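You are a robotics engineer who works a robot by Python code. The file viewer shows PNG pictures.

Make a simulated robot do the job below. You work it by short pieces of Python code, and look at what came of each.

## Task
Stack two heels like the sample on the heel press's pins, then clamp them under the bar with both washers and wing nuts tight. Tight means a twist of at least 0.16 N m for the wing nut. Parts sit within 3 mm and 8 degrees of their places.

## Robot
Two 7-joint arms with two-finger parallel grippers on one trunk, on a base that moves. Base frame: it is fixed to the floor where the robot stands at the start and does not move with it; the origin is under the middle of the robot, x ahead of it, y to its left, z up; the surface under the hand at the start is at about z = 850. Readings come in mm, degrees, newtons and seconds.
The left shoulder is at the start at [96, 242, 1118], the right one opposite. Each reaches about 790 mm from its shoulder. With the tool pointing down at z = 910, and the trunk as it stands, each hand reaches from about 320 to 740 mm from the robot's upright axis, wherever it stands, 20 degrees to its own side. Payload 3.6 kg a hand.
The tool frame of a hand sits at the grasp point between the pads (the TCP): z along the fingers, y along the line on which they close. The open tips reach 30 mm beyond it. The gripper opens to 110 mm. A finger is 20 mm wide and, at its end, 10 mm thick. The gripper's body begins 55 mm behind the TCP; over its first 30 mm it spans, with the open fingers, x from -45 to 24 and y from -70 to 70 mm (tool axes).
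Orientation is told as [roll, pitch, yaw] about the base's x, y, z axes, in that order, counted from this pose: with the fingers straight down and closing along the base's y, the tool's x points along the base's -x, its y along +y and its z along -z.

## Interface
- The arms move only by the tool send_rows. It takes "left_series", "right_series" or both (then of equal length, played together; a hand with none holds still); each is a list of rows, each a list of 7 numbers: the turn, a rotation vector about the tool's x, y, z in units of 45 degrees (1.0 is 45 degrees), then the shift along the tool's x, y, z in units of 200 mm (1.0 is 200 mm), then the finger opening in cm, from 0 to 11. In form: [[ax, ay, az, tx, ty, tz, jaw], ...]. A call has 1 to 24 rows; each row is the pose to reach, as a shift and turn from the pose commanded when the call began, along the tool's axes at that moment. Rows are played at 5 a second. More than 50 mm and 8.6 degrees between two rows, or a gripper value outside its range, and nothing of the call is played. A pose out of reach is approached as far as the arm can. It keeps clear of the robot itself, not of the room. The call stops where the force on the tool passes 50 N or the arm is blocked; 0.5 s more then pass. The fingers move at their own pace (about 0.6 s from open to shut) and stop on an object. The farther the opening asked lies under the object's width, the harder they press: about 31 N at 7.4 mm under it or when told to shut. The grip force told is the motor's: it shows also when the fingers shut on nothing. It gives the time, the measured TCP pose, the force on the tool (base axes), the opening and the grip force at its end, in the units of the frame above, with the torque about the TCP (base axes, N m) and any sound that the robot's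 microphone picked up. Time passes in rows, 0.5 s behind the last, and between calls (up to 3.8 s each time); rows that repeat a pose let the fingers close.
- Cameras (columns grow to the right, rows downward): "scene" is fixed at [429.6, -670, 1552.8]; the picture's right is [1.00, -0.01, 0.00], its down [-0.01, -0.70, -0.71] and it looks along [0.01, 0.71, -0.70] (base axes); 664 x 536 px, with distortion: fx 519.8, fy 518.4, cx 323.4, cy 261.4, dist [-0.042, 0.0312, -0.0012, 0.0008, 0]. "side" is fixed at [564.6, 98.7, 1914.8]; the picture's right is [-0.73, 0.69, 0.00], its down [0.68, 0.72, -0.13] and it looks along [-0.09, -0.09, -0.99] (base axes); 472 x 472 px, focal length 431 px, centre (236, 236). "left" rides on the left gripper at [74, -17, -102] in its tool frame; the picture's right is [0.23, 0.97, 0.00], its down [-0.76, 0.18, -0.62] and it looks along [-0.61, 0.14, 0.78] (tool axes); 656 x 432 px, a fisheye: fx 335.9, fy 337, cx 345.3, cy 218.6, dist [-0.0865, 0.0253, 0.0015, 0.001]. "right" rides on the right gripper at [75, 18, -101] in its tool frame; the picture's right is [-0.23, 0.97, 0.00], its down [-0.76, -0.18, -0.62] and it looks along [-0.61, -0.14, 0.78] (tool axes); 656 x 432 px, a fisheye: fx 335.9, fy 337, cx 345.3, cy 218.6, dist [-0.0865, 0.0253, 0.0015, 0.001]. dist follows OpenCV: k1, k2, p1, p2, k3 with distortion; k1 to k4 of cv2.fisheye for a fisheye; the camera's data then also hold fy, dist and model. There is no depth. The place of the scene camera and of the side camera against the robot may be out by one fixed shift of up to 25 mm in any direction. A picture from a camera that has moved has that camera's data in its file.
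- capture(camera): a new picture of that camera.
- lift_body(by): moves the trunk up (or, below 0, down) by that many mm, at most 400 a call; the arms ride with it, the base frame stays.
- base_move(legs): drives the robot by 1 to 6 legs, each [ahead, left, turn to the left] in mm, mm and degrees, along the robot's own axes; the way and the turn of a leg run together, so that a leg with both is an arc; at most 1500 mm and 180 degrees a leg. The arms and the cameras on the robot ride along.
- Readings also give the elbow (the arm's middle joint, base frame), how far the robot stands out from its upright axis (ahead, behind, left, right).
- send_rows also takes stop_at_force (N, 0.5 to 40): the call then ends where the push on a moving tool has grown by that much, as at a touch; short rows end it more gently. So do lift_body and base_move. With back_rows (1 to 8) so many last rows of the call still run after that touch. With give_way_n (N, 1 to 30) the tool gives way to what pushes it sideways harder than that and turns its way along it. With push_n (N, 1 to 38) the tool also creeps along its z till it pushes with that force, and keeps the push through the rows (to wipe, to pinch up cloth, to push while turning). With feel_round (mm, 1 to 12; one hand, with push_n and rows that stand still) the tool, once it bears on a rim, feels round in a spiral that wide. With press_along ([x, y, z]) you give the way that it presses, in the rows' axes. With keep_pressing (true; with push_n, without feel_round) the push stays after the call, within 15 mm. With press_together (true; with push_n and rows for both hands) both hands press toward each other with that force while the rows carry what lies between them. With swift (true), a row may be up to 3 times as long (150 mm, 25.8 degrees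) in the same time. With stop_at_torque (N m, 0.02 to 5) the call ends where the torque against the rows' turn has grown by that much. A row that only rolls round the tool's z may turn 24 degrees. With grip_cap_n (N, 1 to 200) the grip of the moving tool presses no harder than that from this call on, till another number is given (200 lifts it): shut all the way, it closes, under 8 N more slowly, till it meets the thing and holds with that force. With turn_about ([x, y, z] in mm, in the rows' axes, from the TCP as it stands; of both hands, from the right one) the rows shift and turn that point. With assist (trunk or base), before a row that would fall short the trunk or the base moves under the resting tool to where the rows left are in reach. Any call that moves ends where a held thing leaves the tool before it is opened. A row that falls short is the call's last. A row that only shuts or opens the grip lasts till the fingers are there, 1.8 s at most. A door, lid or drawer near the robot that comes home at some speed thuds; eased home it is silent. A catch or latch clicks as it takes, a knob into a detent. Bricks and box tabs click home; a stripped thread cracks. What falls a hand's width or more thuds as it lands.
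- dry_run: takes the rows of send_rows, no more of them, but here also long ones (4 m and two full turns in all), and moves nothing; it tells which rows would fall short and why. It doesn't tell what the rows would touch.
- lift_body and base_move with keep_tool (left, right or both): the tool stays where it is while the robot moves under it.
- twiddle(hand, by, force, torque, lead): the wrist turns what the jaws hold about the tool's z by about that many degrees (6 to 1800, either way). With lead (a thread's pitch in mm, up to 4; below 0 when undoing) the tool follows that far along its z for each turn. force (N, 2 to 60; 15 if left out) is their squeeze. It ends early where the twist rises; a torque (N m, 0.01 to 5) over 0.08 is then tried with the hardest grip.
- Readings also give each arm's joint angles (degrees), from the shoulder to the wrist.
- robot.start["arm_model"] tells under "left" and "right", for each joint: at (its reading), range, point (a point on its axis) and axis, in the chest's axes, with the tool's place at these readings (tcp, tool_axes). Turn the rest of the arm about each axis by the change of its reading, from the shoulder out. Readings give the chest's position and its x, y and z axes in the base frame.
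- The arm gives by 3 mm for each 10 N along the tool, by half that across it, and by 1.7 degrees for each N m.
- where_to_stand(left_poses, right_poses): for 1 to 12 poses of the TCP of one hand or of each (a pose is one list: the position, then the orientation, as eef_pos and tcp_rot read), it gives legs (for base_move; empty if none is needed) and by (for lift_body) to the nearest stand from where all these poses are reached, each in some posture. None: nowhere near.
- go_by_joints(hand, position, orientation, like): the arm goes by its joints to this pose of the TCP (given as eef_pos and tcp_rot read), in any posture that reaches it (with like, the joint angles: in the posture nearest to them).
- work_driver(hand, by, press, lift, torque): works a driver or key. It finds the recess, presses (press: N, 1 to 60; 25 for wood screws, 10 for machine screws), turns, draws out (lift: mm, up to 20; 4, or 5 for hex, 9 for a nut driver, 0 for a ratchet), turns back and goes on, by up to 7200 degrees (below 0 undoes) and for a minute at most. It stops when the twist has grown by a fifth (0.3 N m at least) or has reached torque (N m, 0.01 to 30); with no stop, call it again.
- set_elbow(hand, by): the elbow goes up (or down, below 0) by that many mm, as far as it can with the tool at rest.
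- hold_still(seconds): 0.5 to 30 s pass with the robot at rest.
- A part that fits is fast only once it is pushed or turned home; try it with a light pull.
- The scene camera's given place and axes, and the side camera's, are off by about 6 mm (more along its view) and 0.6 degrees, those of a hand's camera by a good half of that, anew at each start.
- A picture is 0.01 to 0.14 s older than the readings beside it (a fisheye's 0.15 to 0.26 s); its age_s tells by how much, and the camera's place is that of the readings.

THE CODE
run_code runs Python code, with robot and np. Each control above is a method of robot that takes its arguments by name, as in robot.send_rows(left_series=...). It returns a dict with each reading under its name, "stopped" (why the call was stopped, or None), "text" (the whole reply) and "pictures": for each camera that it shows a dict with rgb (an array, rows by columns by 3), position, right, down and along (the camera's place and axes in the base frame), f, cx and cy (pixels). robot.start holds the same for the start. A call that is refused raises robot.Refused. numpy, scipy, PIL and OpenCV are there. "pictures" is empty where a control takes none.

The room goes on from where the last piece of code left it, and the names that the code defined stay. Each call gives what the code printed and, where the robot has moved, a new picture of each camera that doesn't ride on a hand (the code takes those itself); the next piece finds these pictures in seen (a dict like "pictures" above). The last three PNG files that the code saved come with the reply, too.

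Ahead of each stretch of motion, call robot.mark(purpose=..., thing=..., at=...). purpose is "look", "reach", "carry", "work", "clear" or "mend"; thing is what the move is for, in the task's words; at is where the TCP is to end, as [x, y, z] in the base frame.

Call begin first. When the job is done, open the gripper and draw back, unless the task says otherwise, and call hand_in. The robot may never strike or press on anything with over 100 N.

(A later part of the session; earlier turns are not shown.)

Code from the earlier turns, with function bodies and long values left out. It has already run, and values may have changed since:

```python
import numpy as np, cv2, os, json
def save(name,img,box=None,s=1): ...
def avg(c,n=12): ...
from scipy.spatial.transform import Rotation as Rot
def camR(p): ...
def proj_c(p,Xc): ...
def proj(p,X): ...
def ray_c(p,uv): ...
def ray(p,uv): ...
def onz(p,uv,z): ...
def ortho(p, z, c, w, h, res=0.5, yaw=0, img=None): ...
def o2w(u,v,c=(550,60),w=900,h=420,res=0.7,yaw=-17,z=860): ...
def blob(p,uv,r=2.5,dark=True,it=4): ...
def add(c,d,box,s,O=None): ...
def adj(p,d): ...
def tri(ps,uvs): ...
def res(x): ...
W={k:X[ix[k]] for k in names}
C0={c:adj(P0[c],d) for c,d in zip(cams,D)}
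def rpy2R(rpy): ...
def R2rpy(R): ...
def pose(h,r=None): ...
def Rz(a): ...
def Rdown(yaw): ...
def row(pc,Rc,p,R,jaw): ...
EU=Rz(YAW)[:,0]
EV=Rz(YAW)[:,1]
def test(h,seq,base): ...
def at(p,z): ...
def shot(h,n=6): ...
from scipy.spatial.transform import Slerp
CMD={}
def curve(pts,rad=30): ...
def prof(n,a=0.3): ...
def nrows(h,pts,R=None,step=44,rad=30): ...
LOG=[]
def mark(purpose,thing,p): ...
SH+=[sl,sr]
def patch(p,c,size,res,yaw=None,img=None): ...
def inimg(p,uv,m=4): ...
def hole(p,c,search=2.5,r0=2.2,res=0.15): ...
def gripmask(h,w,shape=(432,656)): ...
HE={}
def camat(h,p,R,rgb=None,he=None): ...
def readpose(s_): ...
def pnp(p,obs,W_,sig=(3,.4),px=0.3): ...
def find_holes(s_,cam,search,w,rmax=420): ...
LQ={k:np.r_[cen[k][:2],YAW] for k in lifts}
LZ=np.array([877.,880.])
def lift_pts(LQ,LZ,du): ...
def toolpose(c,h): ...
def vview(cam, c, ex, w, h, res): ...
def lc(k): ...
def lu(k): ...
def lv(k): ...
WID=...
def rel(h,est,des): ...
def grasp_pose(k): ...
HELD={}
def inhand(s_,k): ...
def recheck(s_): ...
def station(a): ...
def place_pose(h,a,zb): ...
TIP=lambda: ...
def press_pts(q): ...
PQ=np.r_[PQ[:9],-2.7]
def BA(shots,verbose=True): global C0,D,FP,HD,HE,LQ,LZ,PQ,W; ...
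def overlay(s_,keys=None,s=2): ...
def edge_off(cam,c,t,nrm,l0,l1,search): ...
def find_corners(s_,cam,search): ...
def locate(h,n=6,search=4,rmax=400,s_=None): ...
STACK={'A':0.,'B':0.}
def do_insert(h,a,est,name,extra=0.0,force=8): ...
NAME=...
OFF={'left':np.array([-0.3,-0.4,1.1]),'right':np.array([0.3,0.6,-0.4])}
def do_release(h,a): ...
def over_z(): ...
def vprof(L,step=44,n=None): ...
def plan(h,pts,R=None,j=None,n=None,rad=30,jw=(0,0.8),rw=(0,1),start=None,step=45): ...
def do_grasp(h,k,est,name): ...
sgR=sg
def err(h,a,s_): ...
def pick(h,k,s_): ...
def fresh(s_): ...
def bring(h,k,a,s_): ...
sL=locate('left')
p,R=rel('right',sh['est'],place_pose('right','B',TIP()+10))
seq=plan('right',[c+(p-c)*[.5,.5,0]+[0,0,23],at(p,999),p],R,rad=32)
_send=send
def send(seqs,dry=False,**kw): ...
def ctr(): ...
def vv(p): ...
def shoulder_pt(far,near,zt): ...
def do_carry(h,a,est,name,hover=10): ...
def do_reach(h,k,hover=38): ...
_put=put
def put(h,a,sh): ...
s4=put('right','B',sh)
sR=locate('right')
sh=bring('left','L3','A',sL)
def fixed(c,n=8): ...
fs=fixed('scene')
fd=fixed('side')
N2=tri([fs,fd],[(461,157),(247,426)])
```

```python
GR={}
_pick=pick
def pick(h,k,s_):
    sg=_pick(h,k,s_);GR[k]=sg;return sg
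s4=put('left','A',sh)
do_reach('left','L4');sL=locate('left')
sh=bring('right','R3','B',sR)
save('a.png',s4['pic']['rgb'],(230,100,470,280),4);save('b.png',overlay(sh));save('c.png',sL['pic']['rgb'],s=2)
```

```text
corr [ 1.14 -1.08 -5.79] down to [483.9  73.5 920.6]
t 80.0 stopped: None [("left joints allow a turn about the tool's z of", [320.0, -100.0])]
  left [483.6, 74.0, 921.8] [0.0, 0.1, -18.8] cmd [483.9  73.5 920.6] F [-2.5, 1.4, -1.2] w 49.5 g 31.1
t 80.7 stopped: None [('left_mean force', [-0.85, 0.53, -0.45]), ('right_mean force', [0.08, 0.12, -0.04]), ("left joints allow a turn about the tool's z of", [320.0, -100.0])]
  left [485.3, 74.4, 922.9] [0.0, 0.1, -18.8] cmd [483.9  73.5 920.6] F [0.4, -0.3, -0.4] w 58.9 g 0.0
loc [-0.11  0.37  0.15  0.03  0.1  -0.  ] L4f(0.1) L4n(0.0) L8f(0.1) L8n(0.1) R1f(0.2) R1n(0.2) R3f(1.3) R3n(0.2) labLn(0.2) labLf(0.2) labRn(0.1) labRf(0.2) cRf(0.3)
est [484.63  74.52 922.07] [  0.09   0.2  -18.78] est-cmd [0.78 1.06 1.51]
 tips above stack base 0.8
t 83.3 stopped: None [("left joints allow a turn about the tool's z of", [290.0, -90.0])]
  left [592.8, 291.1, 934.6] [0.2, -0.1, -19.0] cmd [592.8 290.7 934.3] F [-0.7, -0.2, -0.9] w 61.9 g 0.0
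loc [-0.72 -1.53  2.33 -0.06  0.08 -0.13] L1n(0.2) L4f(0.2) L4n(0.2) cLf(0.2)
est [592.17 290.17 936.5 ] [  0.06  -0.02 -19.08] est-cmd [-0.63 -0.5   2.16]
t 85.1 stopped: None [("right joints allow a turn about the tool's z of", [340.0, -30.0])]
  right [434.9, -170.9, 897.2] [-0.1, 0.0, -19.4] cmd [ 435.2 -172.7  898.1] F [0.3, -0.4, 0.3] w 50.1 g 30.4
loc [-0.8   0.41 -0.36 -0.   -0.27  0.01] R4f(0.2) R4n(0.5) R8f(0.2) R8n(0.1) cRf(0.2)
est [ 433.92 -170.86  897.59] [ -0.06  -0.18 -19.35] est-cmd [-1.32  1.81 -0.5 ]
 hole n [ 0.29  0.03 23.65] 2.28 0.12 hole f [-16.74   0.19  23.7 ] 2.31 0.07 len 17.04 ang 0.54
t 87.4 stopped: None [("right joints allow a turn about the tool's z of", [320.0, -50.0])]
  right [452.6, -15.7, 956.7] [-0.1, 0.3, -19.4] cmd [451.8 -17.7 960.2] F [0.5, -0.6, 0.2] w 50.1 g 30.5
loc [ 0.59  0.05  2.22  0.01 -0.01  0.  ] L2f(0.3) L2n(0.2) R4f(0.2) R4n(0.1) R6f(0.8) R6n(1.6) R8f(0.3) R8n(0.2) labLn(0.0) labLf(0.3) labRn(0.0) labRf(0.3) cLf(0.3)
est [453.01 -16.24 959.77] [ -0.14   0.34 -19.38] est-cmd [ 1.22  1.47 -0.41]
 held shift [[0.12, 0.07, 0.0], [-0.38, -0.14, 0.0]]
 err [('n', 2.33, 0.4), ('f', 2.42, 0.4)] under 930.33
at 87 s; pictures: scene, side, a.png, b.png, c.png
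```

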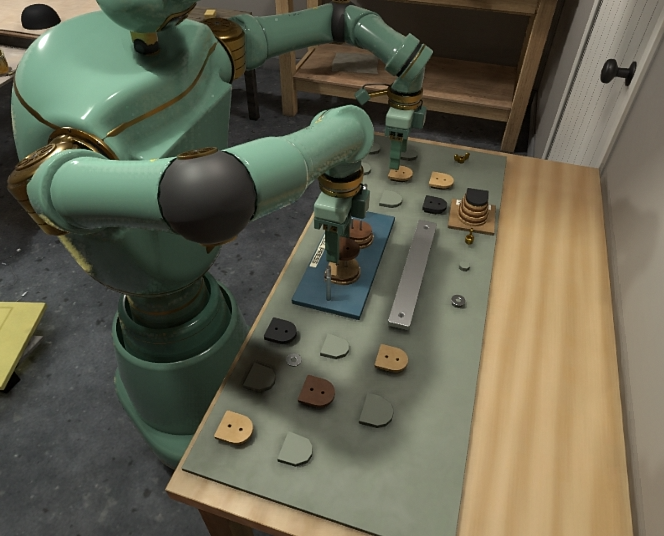

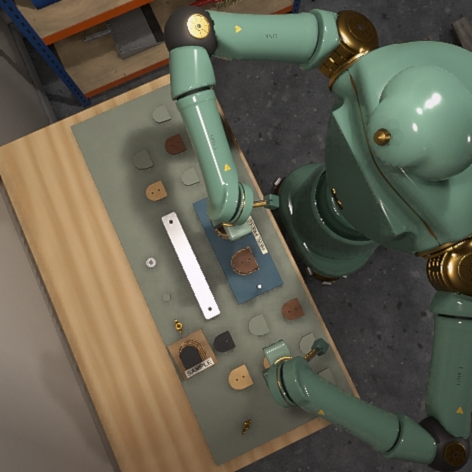

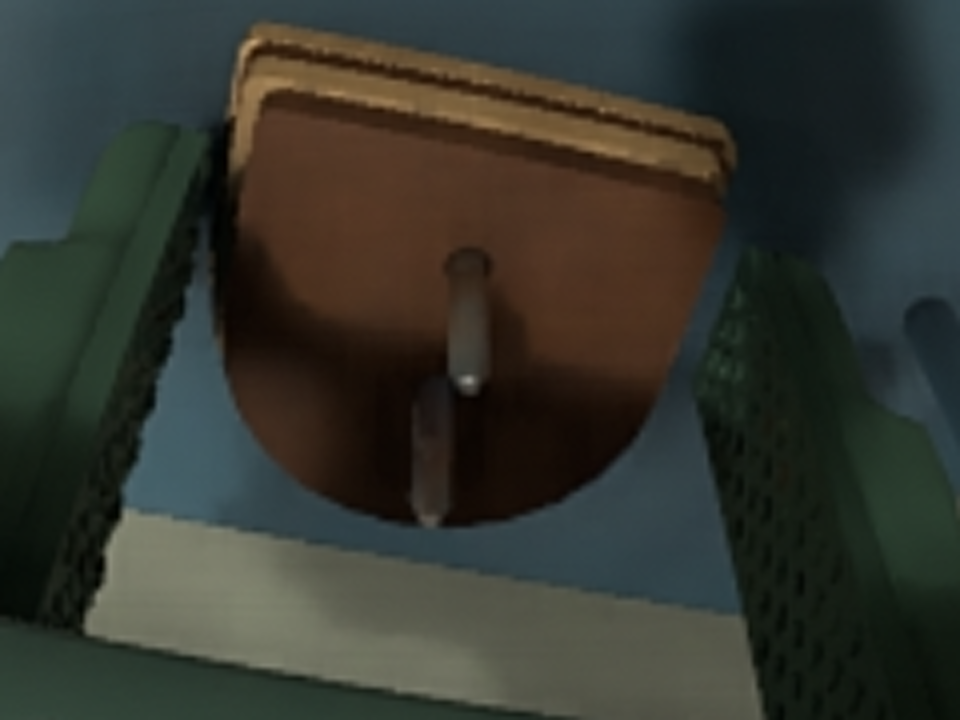

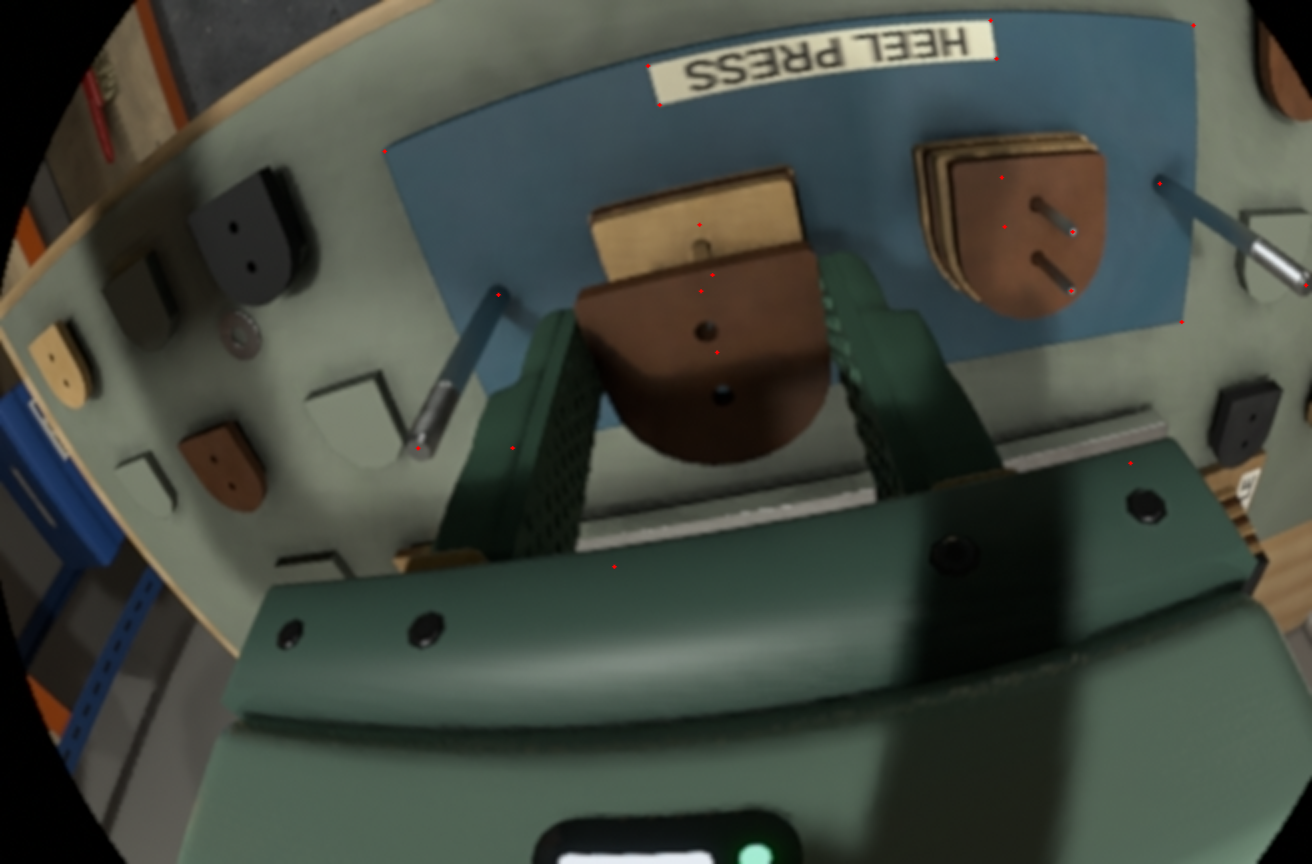

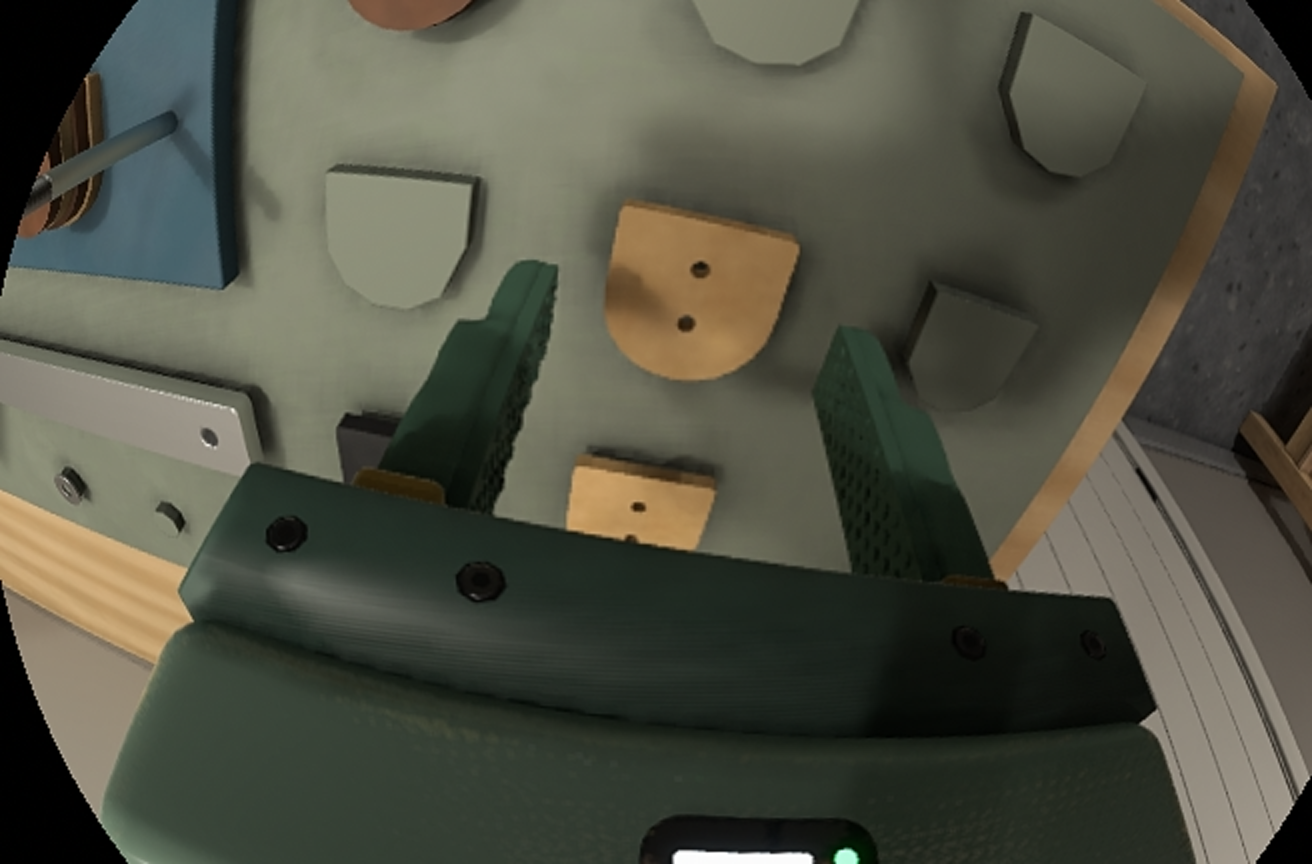

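```python
TYP={'left':np.array([0.3,0.85,0]),'right':np.array([0.26,1.74,0])}
def do_insert(h,a,est,name,extra=0.0,force=8):
    k=HELD[h]['k'];zb=PQ[2]+STACK[a]-extra
    dev=(est[0]-CMD[h]['p']-TYP[h])*[1,1,0]
    p1,R=rel(h,est,place_pose(h,a,TIP()+4));p2,_=rel(h,est,place_pose(h,a,zb));p1=p1+0.35*dev;p2=p2+0.65*dev
    R=Slerp([0,1],Rot.from_matrix([CMD[h]['R'],R]))(0.6).as_matrix()
    print('corr',(p1-CMD[h]['p']).round(2),'down to',p2.round(1))
    j=CMD[h]['j'];L_=p1[2]-p2[2];n=max(1,int(np.ceil(L_/5)))
    seq=[dict(p=p1,R=R,j=j)]+[dict(p=p1+(p2-p1)*(i+1)/n,R=R,j=j) for i in range(n)]
    mark('carry',name,p2)
    return send({h:seq},stop_at_force=force)
def put(h,a,sh):
    s_=_put(h,a,sh);OFF[h]=s_['est'][0]-CMD[h]['p'];TYP[h]=0.6*TYP[h]+0.4*OFF[h]*[1,1,0];return s_
s4=put('right','B',sh)
do_reach('right','R4');sR=locate('right')
sh=bring('left','L4','A',sL)
save('a.png',s4['pic']['rgb'],(230,100,470,280),4);save('b.png',overlay(sh));save('c.png',sR['pic']['rgb'],s=2)
```

```text
corr [-2.2   0.25 -4.16] down to [449.9 -17.5 923.8]
t 89.5 stopped: None [("right joints allow a turn about the tool's z of", [320.0, -50.0])]
  right [449.4, -16.0, 922.3] [-0.1, 0.0, -19.0] cmd [449.9 -17.5 923.8] F [1.7, -0.5, 0.5] w 50.1 g 30.2
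t 90.2 stopped: None [('left_mean force', [-0.14, -0.01, -0.07]), ('right_mean force', [0.44, 0.07, 0.19]), ("right joints allow a turn about the tool's z of", [320.0, -50.0])]
  right [449.2, -16.1, 921.8] [-0.1, 0.0, -19.0] cmd [449.9 -17.5 923.8] F [0.5, 0.2, -0.3] w 58.7 g 0.0
loc [ 0.07 -0.65  0.4   0.12 -0.03 -0.03] L2n(0.3) R4f(0.1) R4n(0.1) R6f(0.7) R6n(1.4) R8f(0.3) labLn(0.1) labLf(0.3) labRn(0.0) labRf(0.4) cLf(0.2)
est [449.49 -16.46 922.12] [-1.000e-02  4.000e-02 -1.897e+01] est-cmd [-0.38  1.08 -1.72]
 tips above stack base 0.85
t 92.8 stopped: None [("right joints allow a turn about the tool's z of", [330.0, -20.0])]
  right [407.2, -256.1, 936.0] [0.0, -0.1, -18.5] cmd [ 408.  -258.1  937.6] F [-0.1, 0.5, 0.3] w 58.7 g 0.0
loc [-0.53  0.04  0.34  0.03 -0.03 -0.01] R4n(1.1) R8f(0.1) R8n(0.1) cRf(1.9)
est [ 406.16 -256.12  937.08] [-1.000e-02 -5.000e-02 -1.846e+01] est-cmd [-1.88  1.94 -0.48]
t 94.4 stopped: None [("left joints allow a turn about the tool's z of", [290.0, -90.0])]
  left [594.9, 293.2, 899.2] [0.1, 0.0, -18.4] cmd [594.2 292.2 897.6] F [0.6, 0.3, 0.0] w 46.9 g 22.3
loc [-1.38 -0.99  0.73 -0.02  0.01 -0.02] cLf(0.0)
est [593.39 292.16 900.  ] [  0.03  -0.04 -18.42] est-cmd [-0.83 -0.06  2.39]
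 hole n [ 1.45 -0.19 26.06] 2.53 0.04 hole f [-15.67  -0.35  26.07] 2.39 0.06 len 17.12 ang -0.53
t 96.9 stopped: None [("left joints allow a turn about the tool's z of", [330.0, -100.0])]
  left [484.8, 74.7, 960.4] [0.0, 0.0, -18.8] cmd [483.4  74.7 959.7] F [0.5, 0.4, 0.1] w 47.2 g 30.7
loc [ 0.06  0.83  1.29  0.03  0.06 -0.02] L8f(0.1) L8n(0.1) R1f(0.3) R1n(0.1) labLn(0.1) labLf(0.2) labRn(0.2) labRf(0.4) cRf(0.1)
est [484.48  75.51 961.17] [  0.05   0.06 -18.82] est-cmd [1.09 0.79 1.5 ]
 held shift [[-0.03, -0.05, 0.0], [-0.12, 0.01, 0.0]]
 err [('n', 1.43, 1.49), ('f', 1.59, 1.34)] under 929.32
at 97 s; pictures: scene, side, a.png, b.png, c.png
```

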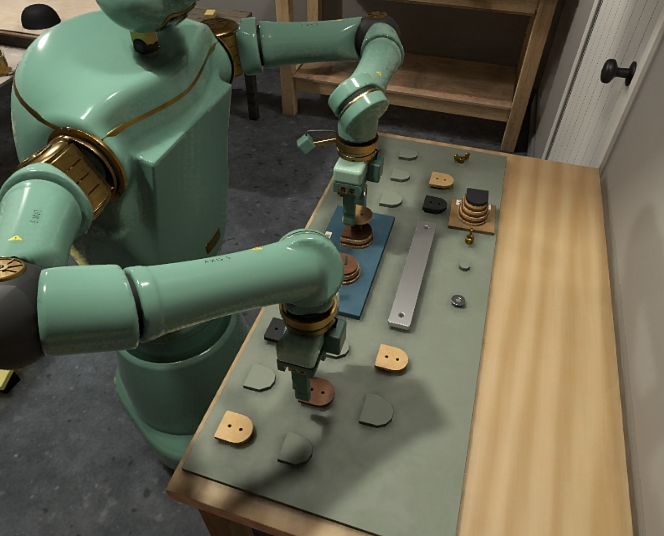

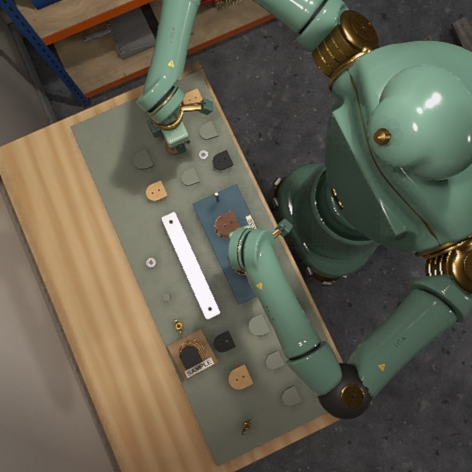

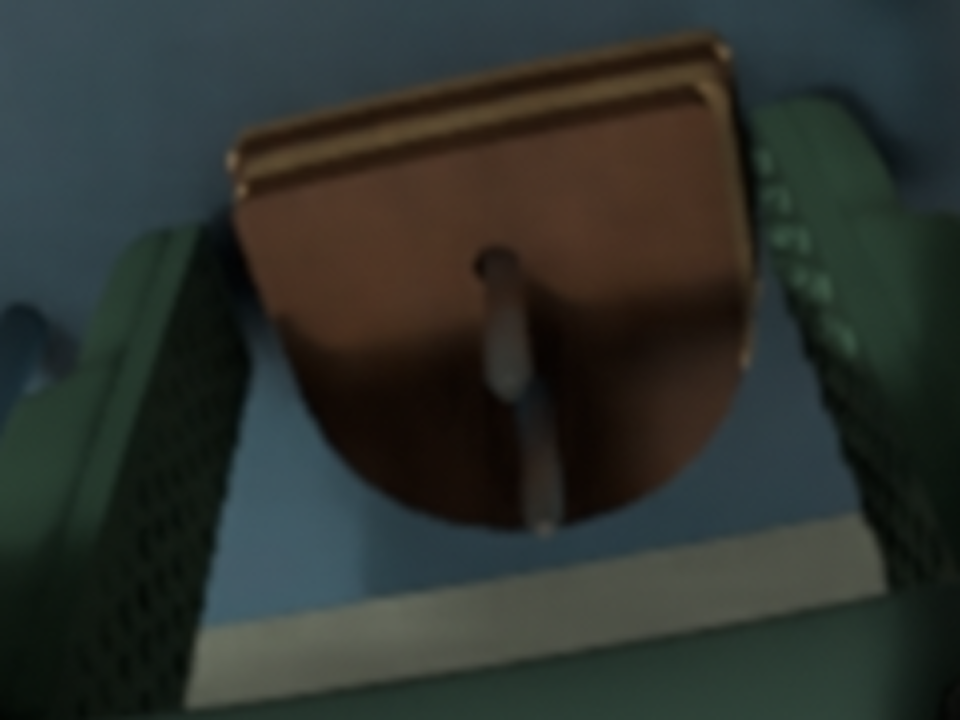

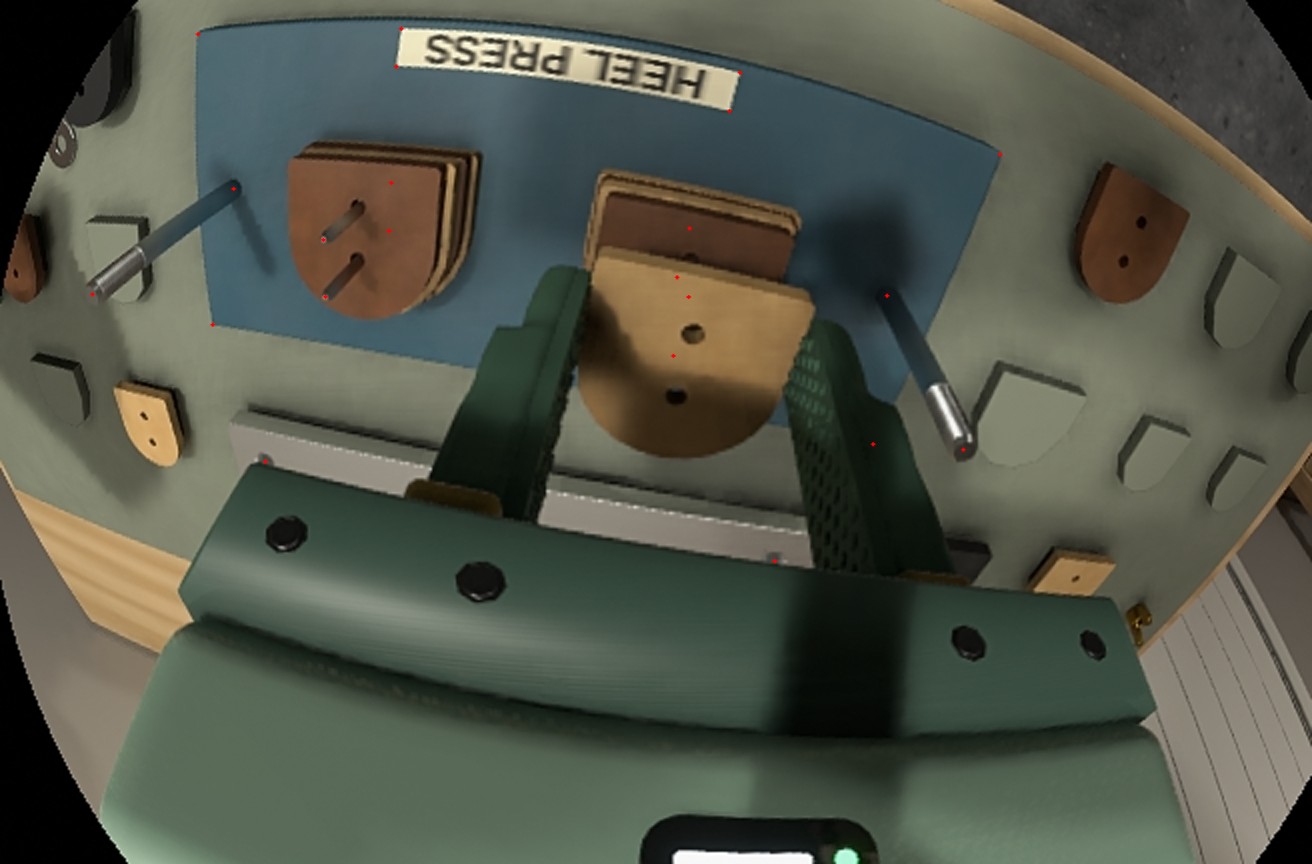

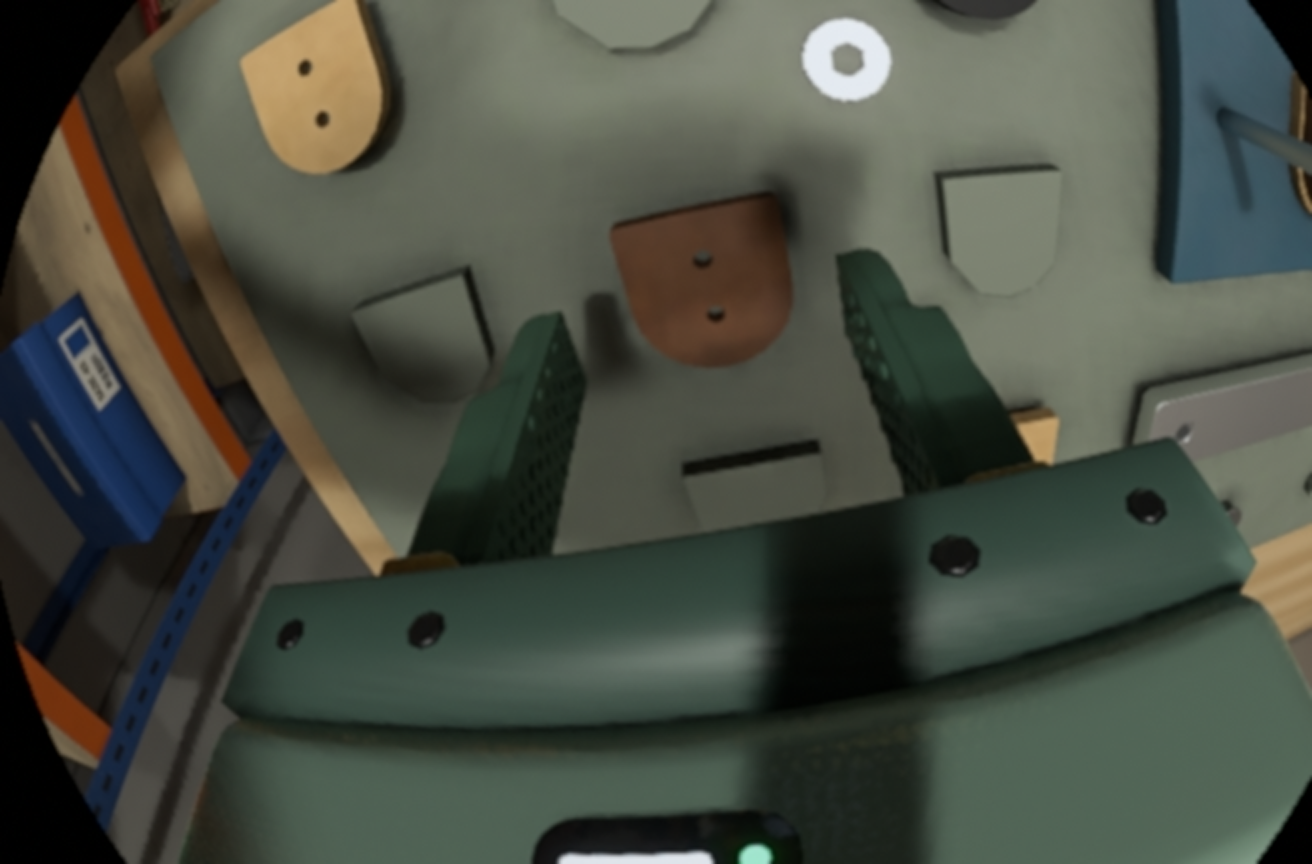

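```python
def refine_held(h,sg):
    H_=HELD[h];c=HE[h]['position'];z0=(H_['n'][2]+H_['f'][2])/2;L_=np.linalg.norm(H_['f']-H_['n'])
    zs=c[2]+(z0-c[2])*16.95/L_;zr=readpose(sg)[0][2]-lc(H_['k'])[2]
    wl=1/0.35**2 if len(sg['holes'])>=4 else 1/0.8**2
    w=np.array([wl,1/0.7**2,1/(0.7 if h=='left' else 1.1)**2]);z=(w@[z0,zr,zs])/w.sum()
    for e in 'nf': H_[e]=c+(H_[e]-c)*(z-c[2])/(z0-c[2])
    print(' depth',round(z0,2),round(zr,2),round(zs,2),'->',round(z,2))
refine_held('left',GR['L4'])
def pick(h,k,s_):
    sg=_pick(h,k,s_);GR[k]=sg;refine_held(h,sg);return sg
RST={h:CMD[h]['R'] for h in CMD}
def do_carry(h,a,est,name,hover=10):
    pd,Rd=place_pose(h,a,TIP()+hover);p=pd-TYP[h]-[0,0,OFF[h][2]];c=CMD[h]['p'];zt=over_z()+2-min(0,OFF[h][2])
    R=Slerp([0,1],Rot.from_matrix([Rd,rel(h,est,(pd,Rd))[1]]))(0.4).as_matrix()
    seq=plan(h,shoulder_pt(c,p,zt)+[at(p,zt),p],R,rad=32)
    t=send({h:seq},dry=True)
    if 'every row' not in t: print(t);raise Exception(t)
    mark('carry',name,p);return send({h:seq})
err('left','A',sh)
s4=put('left','A',sh)
do_reach('left','L1');sL=locate('left')
sh=bring('left','L1','B',sL)
save('a.png',s4['pic']['rgb'],(230,100,470,280),4);save('b.png',overlay(sh));save('c.png',sL['pic']['rgb'],s=2)
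```

```text
depth 26.06 25.34 24.83 -> 25.36
 err [('n', 1.03, 1.4), ('f', 1.09, 1.25)] under 930.02
corr [-1.19 -0.92 -4.89] down to [482.4  73.8 927.8]
t 98.7 stopped: None [("left joints allow a turn about the tool's z of", [330.0, -100.0])]
  left [483.3, 74.1, 929.2] [0.0, 0.0, -18.8] cmd [482.4  73.8 927.8] F [0.0, 0.5, 1.1] w 47.2 g 30.5
t 99.3 stopped: None [('left_mean force', [-0.07, -0.04, 0.29]), ('right_mean force', [-0.2, -0.01, -0.04]), ("left joints allow a turn about the tool's z of", [330.0, -100.0])]
  left [483.1, 74.6, 929.0] [0.0, 0.0, -18.8] cmd [482.4  73.8 927.8] F [-0.5, 0.0, 0.9] w 56.0 g 0.2
loc [-1.07 -0.63  0.91 -0.    0.12 -0.  ] L8f(0.1) L8n(0.1) R1f(0.1) R1n(0.2) labLn(0.1) labLf(0.2) labRn(0.1) labRf(0.3) cRf(0.1)
est [482.22  74.15 928.63] [  0.06   0.1  -18.83] est-cmd [-0.22  0.37  0.78]
 tips above stack base 1.56
t 102.2 stopped: None [("left joints allow a turn about the tool's z of", [280.0, -100.0])]
  left [678.6, 260.8, 935.6] [-0.1, 0.2, -16.0] cmd [678.9 261.9 935.1] F [-0.1, -0.1, 0.0] w 61.8 g 0.1
loc [-0.47 -0.98  0.53  0.01 -0.01 -0.05] L1f(1.1) L1n(0.2) L2f(0.1) L2n(0.1)
est [678.18 260.61 935.62] [ -0.07   0.18 -16.06] est-cmd [-0.7  -1.29  0.56]
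t 104.2 stopped: None [("left joints allow a turn about the tool's z of", [270.0, -100.0])]
  left [678.8, 263.2, 897.2] [0.1, 0.0, -16.6] cmd [679.4 263.6 897.3] F [-0.2, -0.2, 0.2] w 47.2 g 30.1
loc [ 0.23 -1.14  1.38 -0.03 -0.01 -0.01] L2f(0.1) L2n(0.1)
est [679.49 262.17 898.92] [  0.14  -0.09 -16.59] est-cmd [ 0.14 -1.4   1.63]
 hole n [ 1.76 -0.25 24.98] 2.46 0.05 hole f [-15.28  -0.89  25.  ] 2.48 0.07 len 17.06 ang -2.14
 depth 24.99 23.57 24.21 -> 24.19
t 107.3 stopped: None [("left joints allow a turn about the tool's z of", [330.0, -90.0])]
  left [453.2, -17.4, 958.8] [0.0, 0.2, -17.4] cmd [452.4 -16.6 959.4] F [0.6, -0.6, -0.4] w 47.2 g 30.1
loc [ 0.78 -0.32  2.39  0.04  0.33  0.07] L8f(0.0) L8n(0.4) R4f(0.1) R4n(0.2) R6f(0.2) R6n(1.1) labLn(0.0) labLf(0.2) labRn(0.3) labRf(0.2) cRf(1.0) cLf(0.2)
est [454.18 -16.94 960.97] [ -0.02   0.47 -17.4 ] est-cmd [ 1.75 -0.34  1.54]
 held shift [[-0.04, 0.02, 0.0], [-0.18, 0.07, -0.0]]
 err [('n', 1.7, -0.28), ('f', 1.69, -0.49)] under 931.0
at 107 s; pictures: scene, side, a.png, b.png, c.png
```

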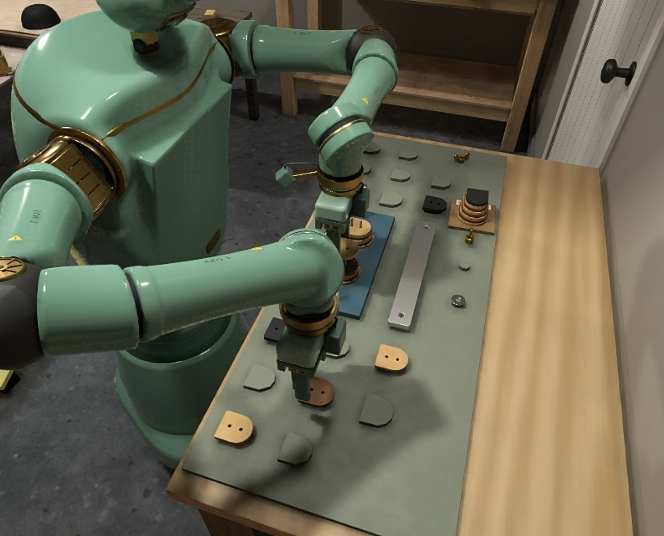

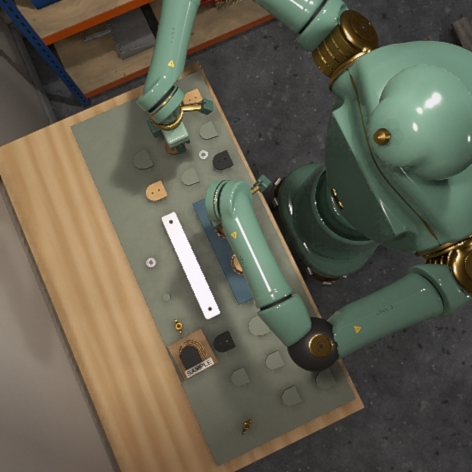

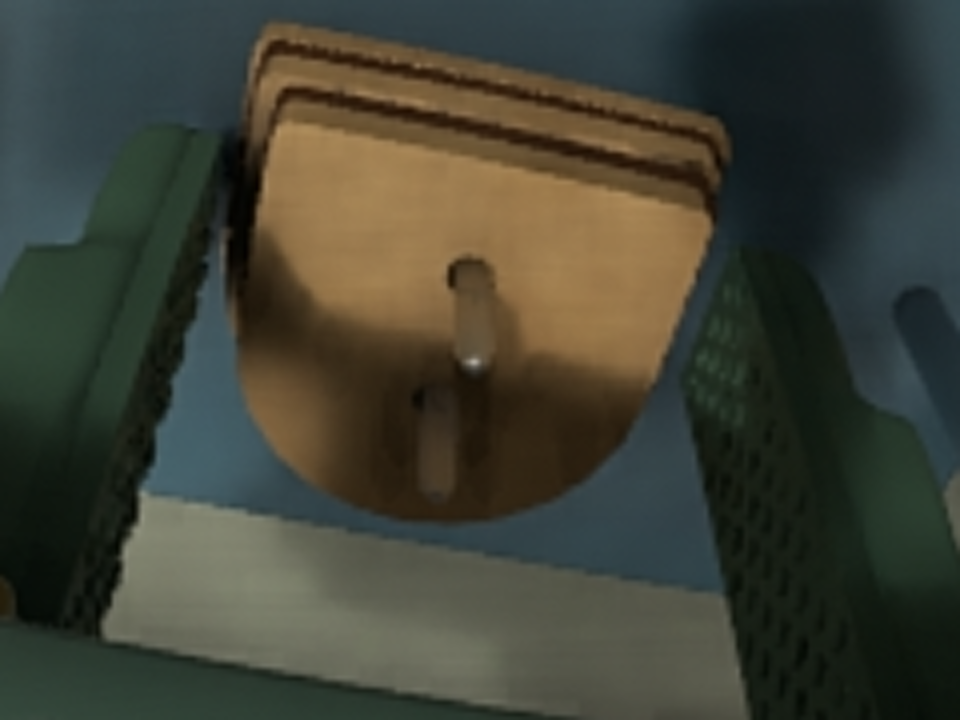

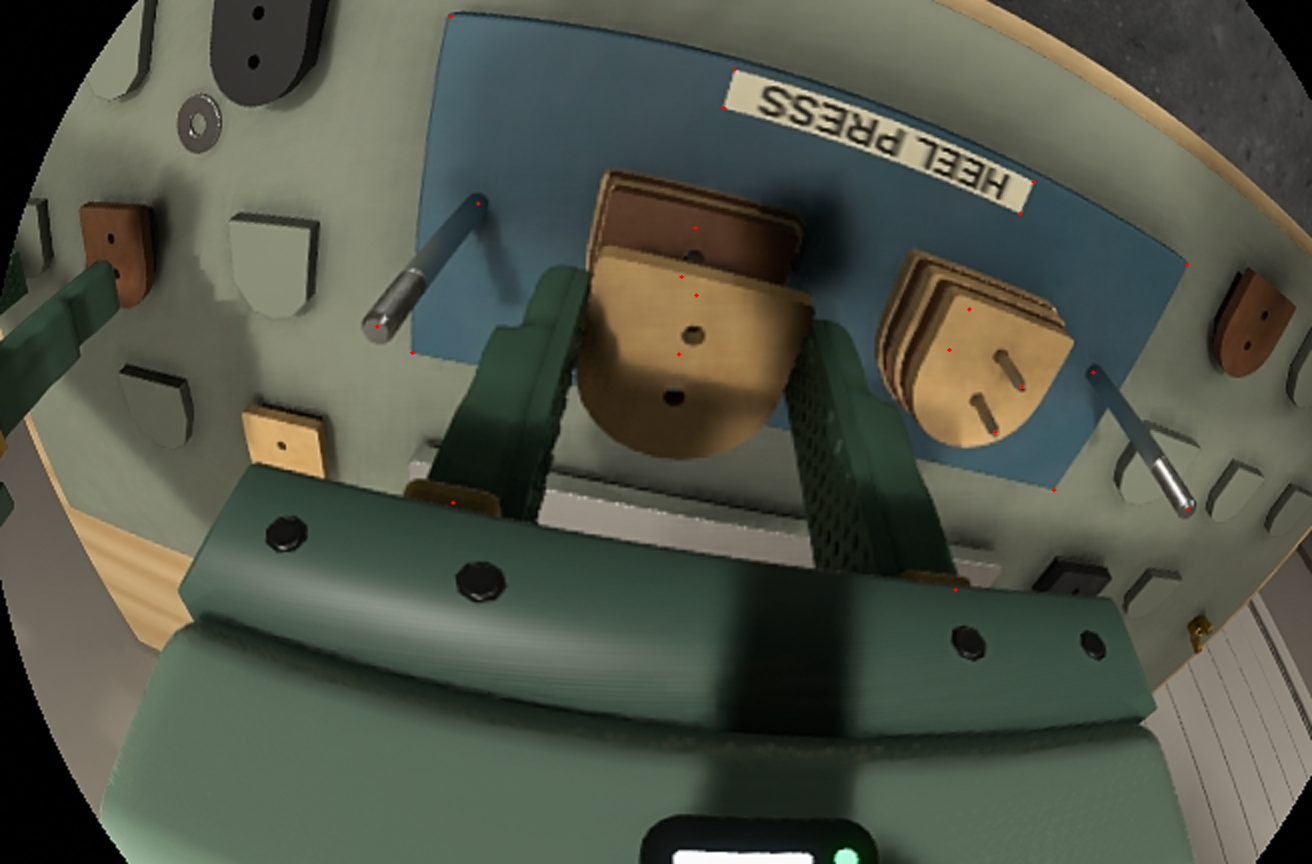

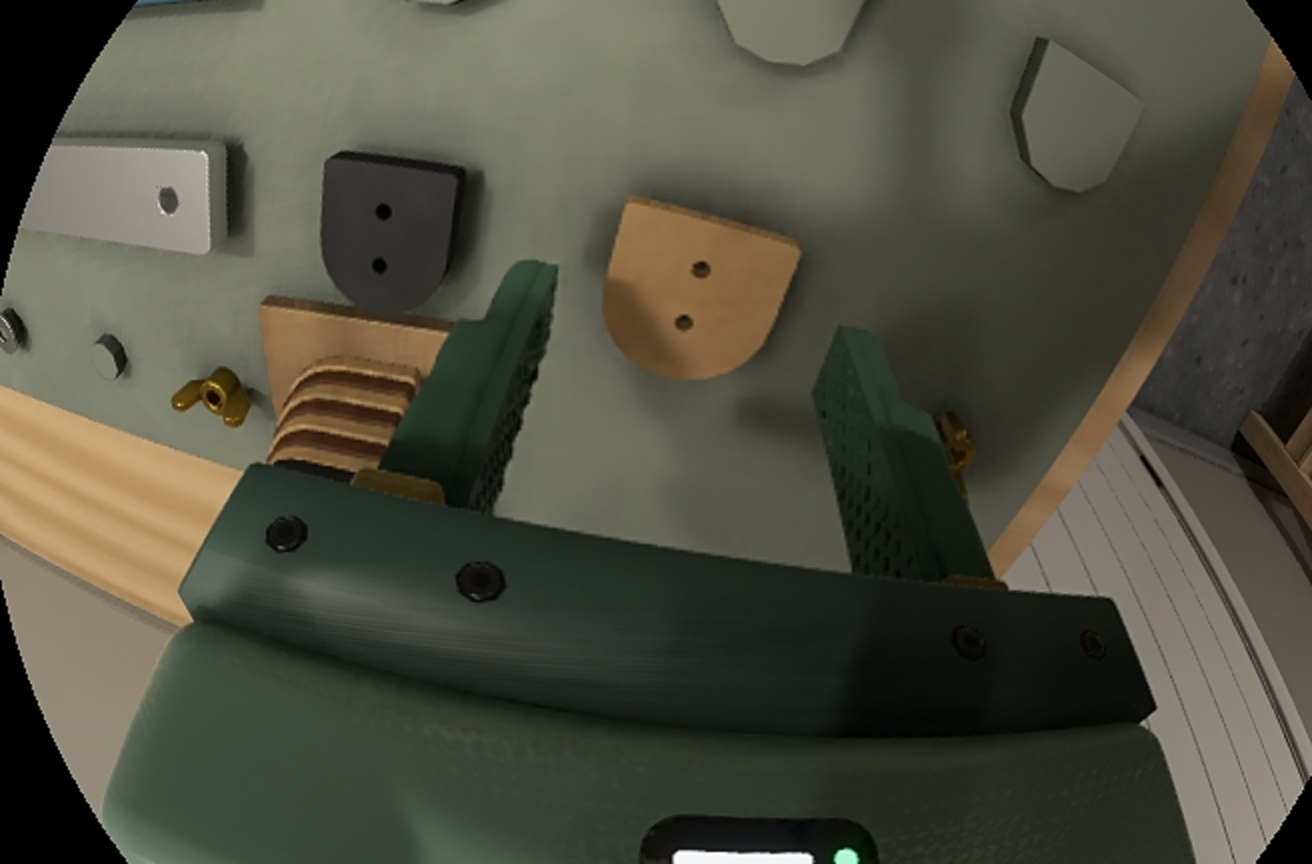

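```python
def remeasure(k,cam):
    q=[hole(cam,W[k+e],2.5,2.3)[1]['X'] for e in 'nf'];d=q[1]-q[0];m=(q[0]+q[1])/2
    print(k,LQ[k].round(2),'->',m[:2].round(2),np.degrees(np.arctan2(d[1],d[0])).round(2),np.linalg.norm(d).round(2));return np.r_[m[:2],np.degrees(np.arctan2(d[1],d[0]))]
a1=remeasure('R6',sh['cam']);a2=remeasure('R6',SH[-2]['cam']);a3=remeasure('L2',sL['cam']);remeasure('R1',GR['R2']['cam'] if 'R2' in GR else sgR['cam'])
LQ['R6']=(a1+a2)/2;W.update(lift_pts({'R6':LQ['R6']},LZ,PQ[4]))
sL1=sL
s4=put('left','B',sh)
def do_reach(h,k,hover=38):
    p,R=grasp_pose(k);p=p+[0,0,hover]-OFF[h];c=CMD[h]['p'];zt=over_z()-min(0,OFF[h][2])
    Rc=Rz(R2rpy(R)[2]-R2rpy(CMD[h]['R'])[2])@CMD[h]['R']
    sp=shoulder_pt(p,c,zt)[::-1]
    if len(sp)==2: sp[1]=at(p,p[2]+22)
    seq=plan(h,[at(c,zt)]+sp+[p],Rc,WID[k]+14,rad=40,jw=(0.3,0.8))
    t=send({h:seq},dry=True)
    if 'every row' not in t: print(t);raise Exception(t)
    mark('reach',NAME[k],p);return send({h:seq})
do_reach('left','L8');sL=locate('left')
sh=bring('left','L8','A',sL)
save('a.png',s4['pic']['rgb'],(230,100,470,280),4);save('b.png',overlay(sh))
```

```text
R6 [ 357.48 -148.44  -16.17] -> [ 357.53 -147.92] -18.87 17.02
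R6 [ 357.48 -148.44  -16.17] -> [ 357.52 -147.95] -18.45 16.93
L2 [657.56 174.83 -19.27] -> [657.59 174.82] -19.08 16.94
R1 [ 528.87 -203.29  -18.75] -> [ 528.87 -203.29] -18.83 16.94
corr [-1.08  0.65 -5.11] down to [451.9 -16.2 927.4]
t 109.1 stopped: None [("left joints allow a turn about the tool's z of", [330.0, -90.0])]
  left [451.9, -15.4, 928.8] [0.2, -0.3, -18.1] cmd [451.9 -16.2 927.4] F [0.3, -0.2, 0.4] w 46.7 g 30.3
t 109.8 stopped: None [('left_mean force', [0.05, 0.28, 0.23]), ('right_mean force', [-0.12, 0.13, 0.1]), ("left joints allow a turn about the tool's z of", [330.0, -90.0])]
  left [452.3, -15.5, 929.5] [0.2, -0.3, -18.1] cmd [451.9 -16.2 927.4] F [0.2, -0.2, 0.0] w 56.1 g 0.0
loc [ 0.61 -0.96  0.24  0.06  0.29  0.11] L8f(0.2) R4f(0.2) R4n(0.1) R6f(0.1) R6n(0.2) labLn(0.0) labLf(0.2) labRn(0.4) labRf(0.2) cLf(0.1)
est [452.36 -15.6  928.61] [  0.19   0.03 -17.91] est-cmd [0.51 0.64 1.22]
 tips above stack base 1.54
t 112.4 stopped: None [("left joints allow a turn about the tool's z of", [320.0, -60.0])]
  left [479.9, 236.6, 934.6] [0.0, -0.3, -18.9] cmd [479.9 234.9 934.6] F [-0.4, -0.4, 1.4] w 58.0 g 0.1
loc [-0.21 -0.23  1.17 -0.01 -0.01  0.  ] L8f(0.2) L8n(0.2) labLn(0.1) labLf(0.1)
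est [480.39 236.12 935.95] [  0.03  -0.33 -18.95] est-cmd [0.53 1.21 1.32]
t 114.3 stopped: None [("left joints allow a turn about the tool's z of", [320.0, -60.0])]
  left [479.8, 235.7, 899.3] [0.1, -0.3, -18.9] cmd [479.8 234.3 897.4] F [0.1, 0.7, 0.6] w 43.7 g 30.3
loc [ 0.57 -0.55  0.58 -0.02 -0.01  0.01] labLn(0.0) labLf(0.0)
est [480.65 235.57 899.58] [  0.05  -0.29 -18.88] est-cmd [0.81 1.22 2.17]
 hole n [ 0.97 -0.26 25.63] 2.47 0.11 hole f [-16.    -0.23  25.72] 2.42 0.07 len 16.97 ang 0.12
 depth 25.67 25.04 25.5 -> 25.38
t 116.7 stopped: None [("left joints allow a turn about the tool's z of", [330.0, -100.0])]
  left [480.0, 76.4, 961.5] [-0.2, 0.2, -18.8] cmd [482.1  74.1 960.2] F [-0.2, 0.3, -0.6] w 43.7 g 30.7
loc [ 0.7  -1.62  0.56  0.03  0.02 -0.03] R1f(0.0) R1n(0.1) labLn(0.1) labLf(0.1) labRn(0.1) labRf(0.2) cRf(0.2)
est [481.33  75.07 961.21] [ -0.18   0.25 -18.83] est-cmd [-0.78  0.94  1.04]
 held shift [[0.15, 0.01, 0.0], [-0.02, 0.01, 0.0]]
 err [('n', -1.18, -0.15), ('f', -1.2, -0.11)] under 930.07
at 117 s; pictures: scene, side, a.png, b.png
```

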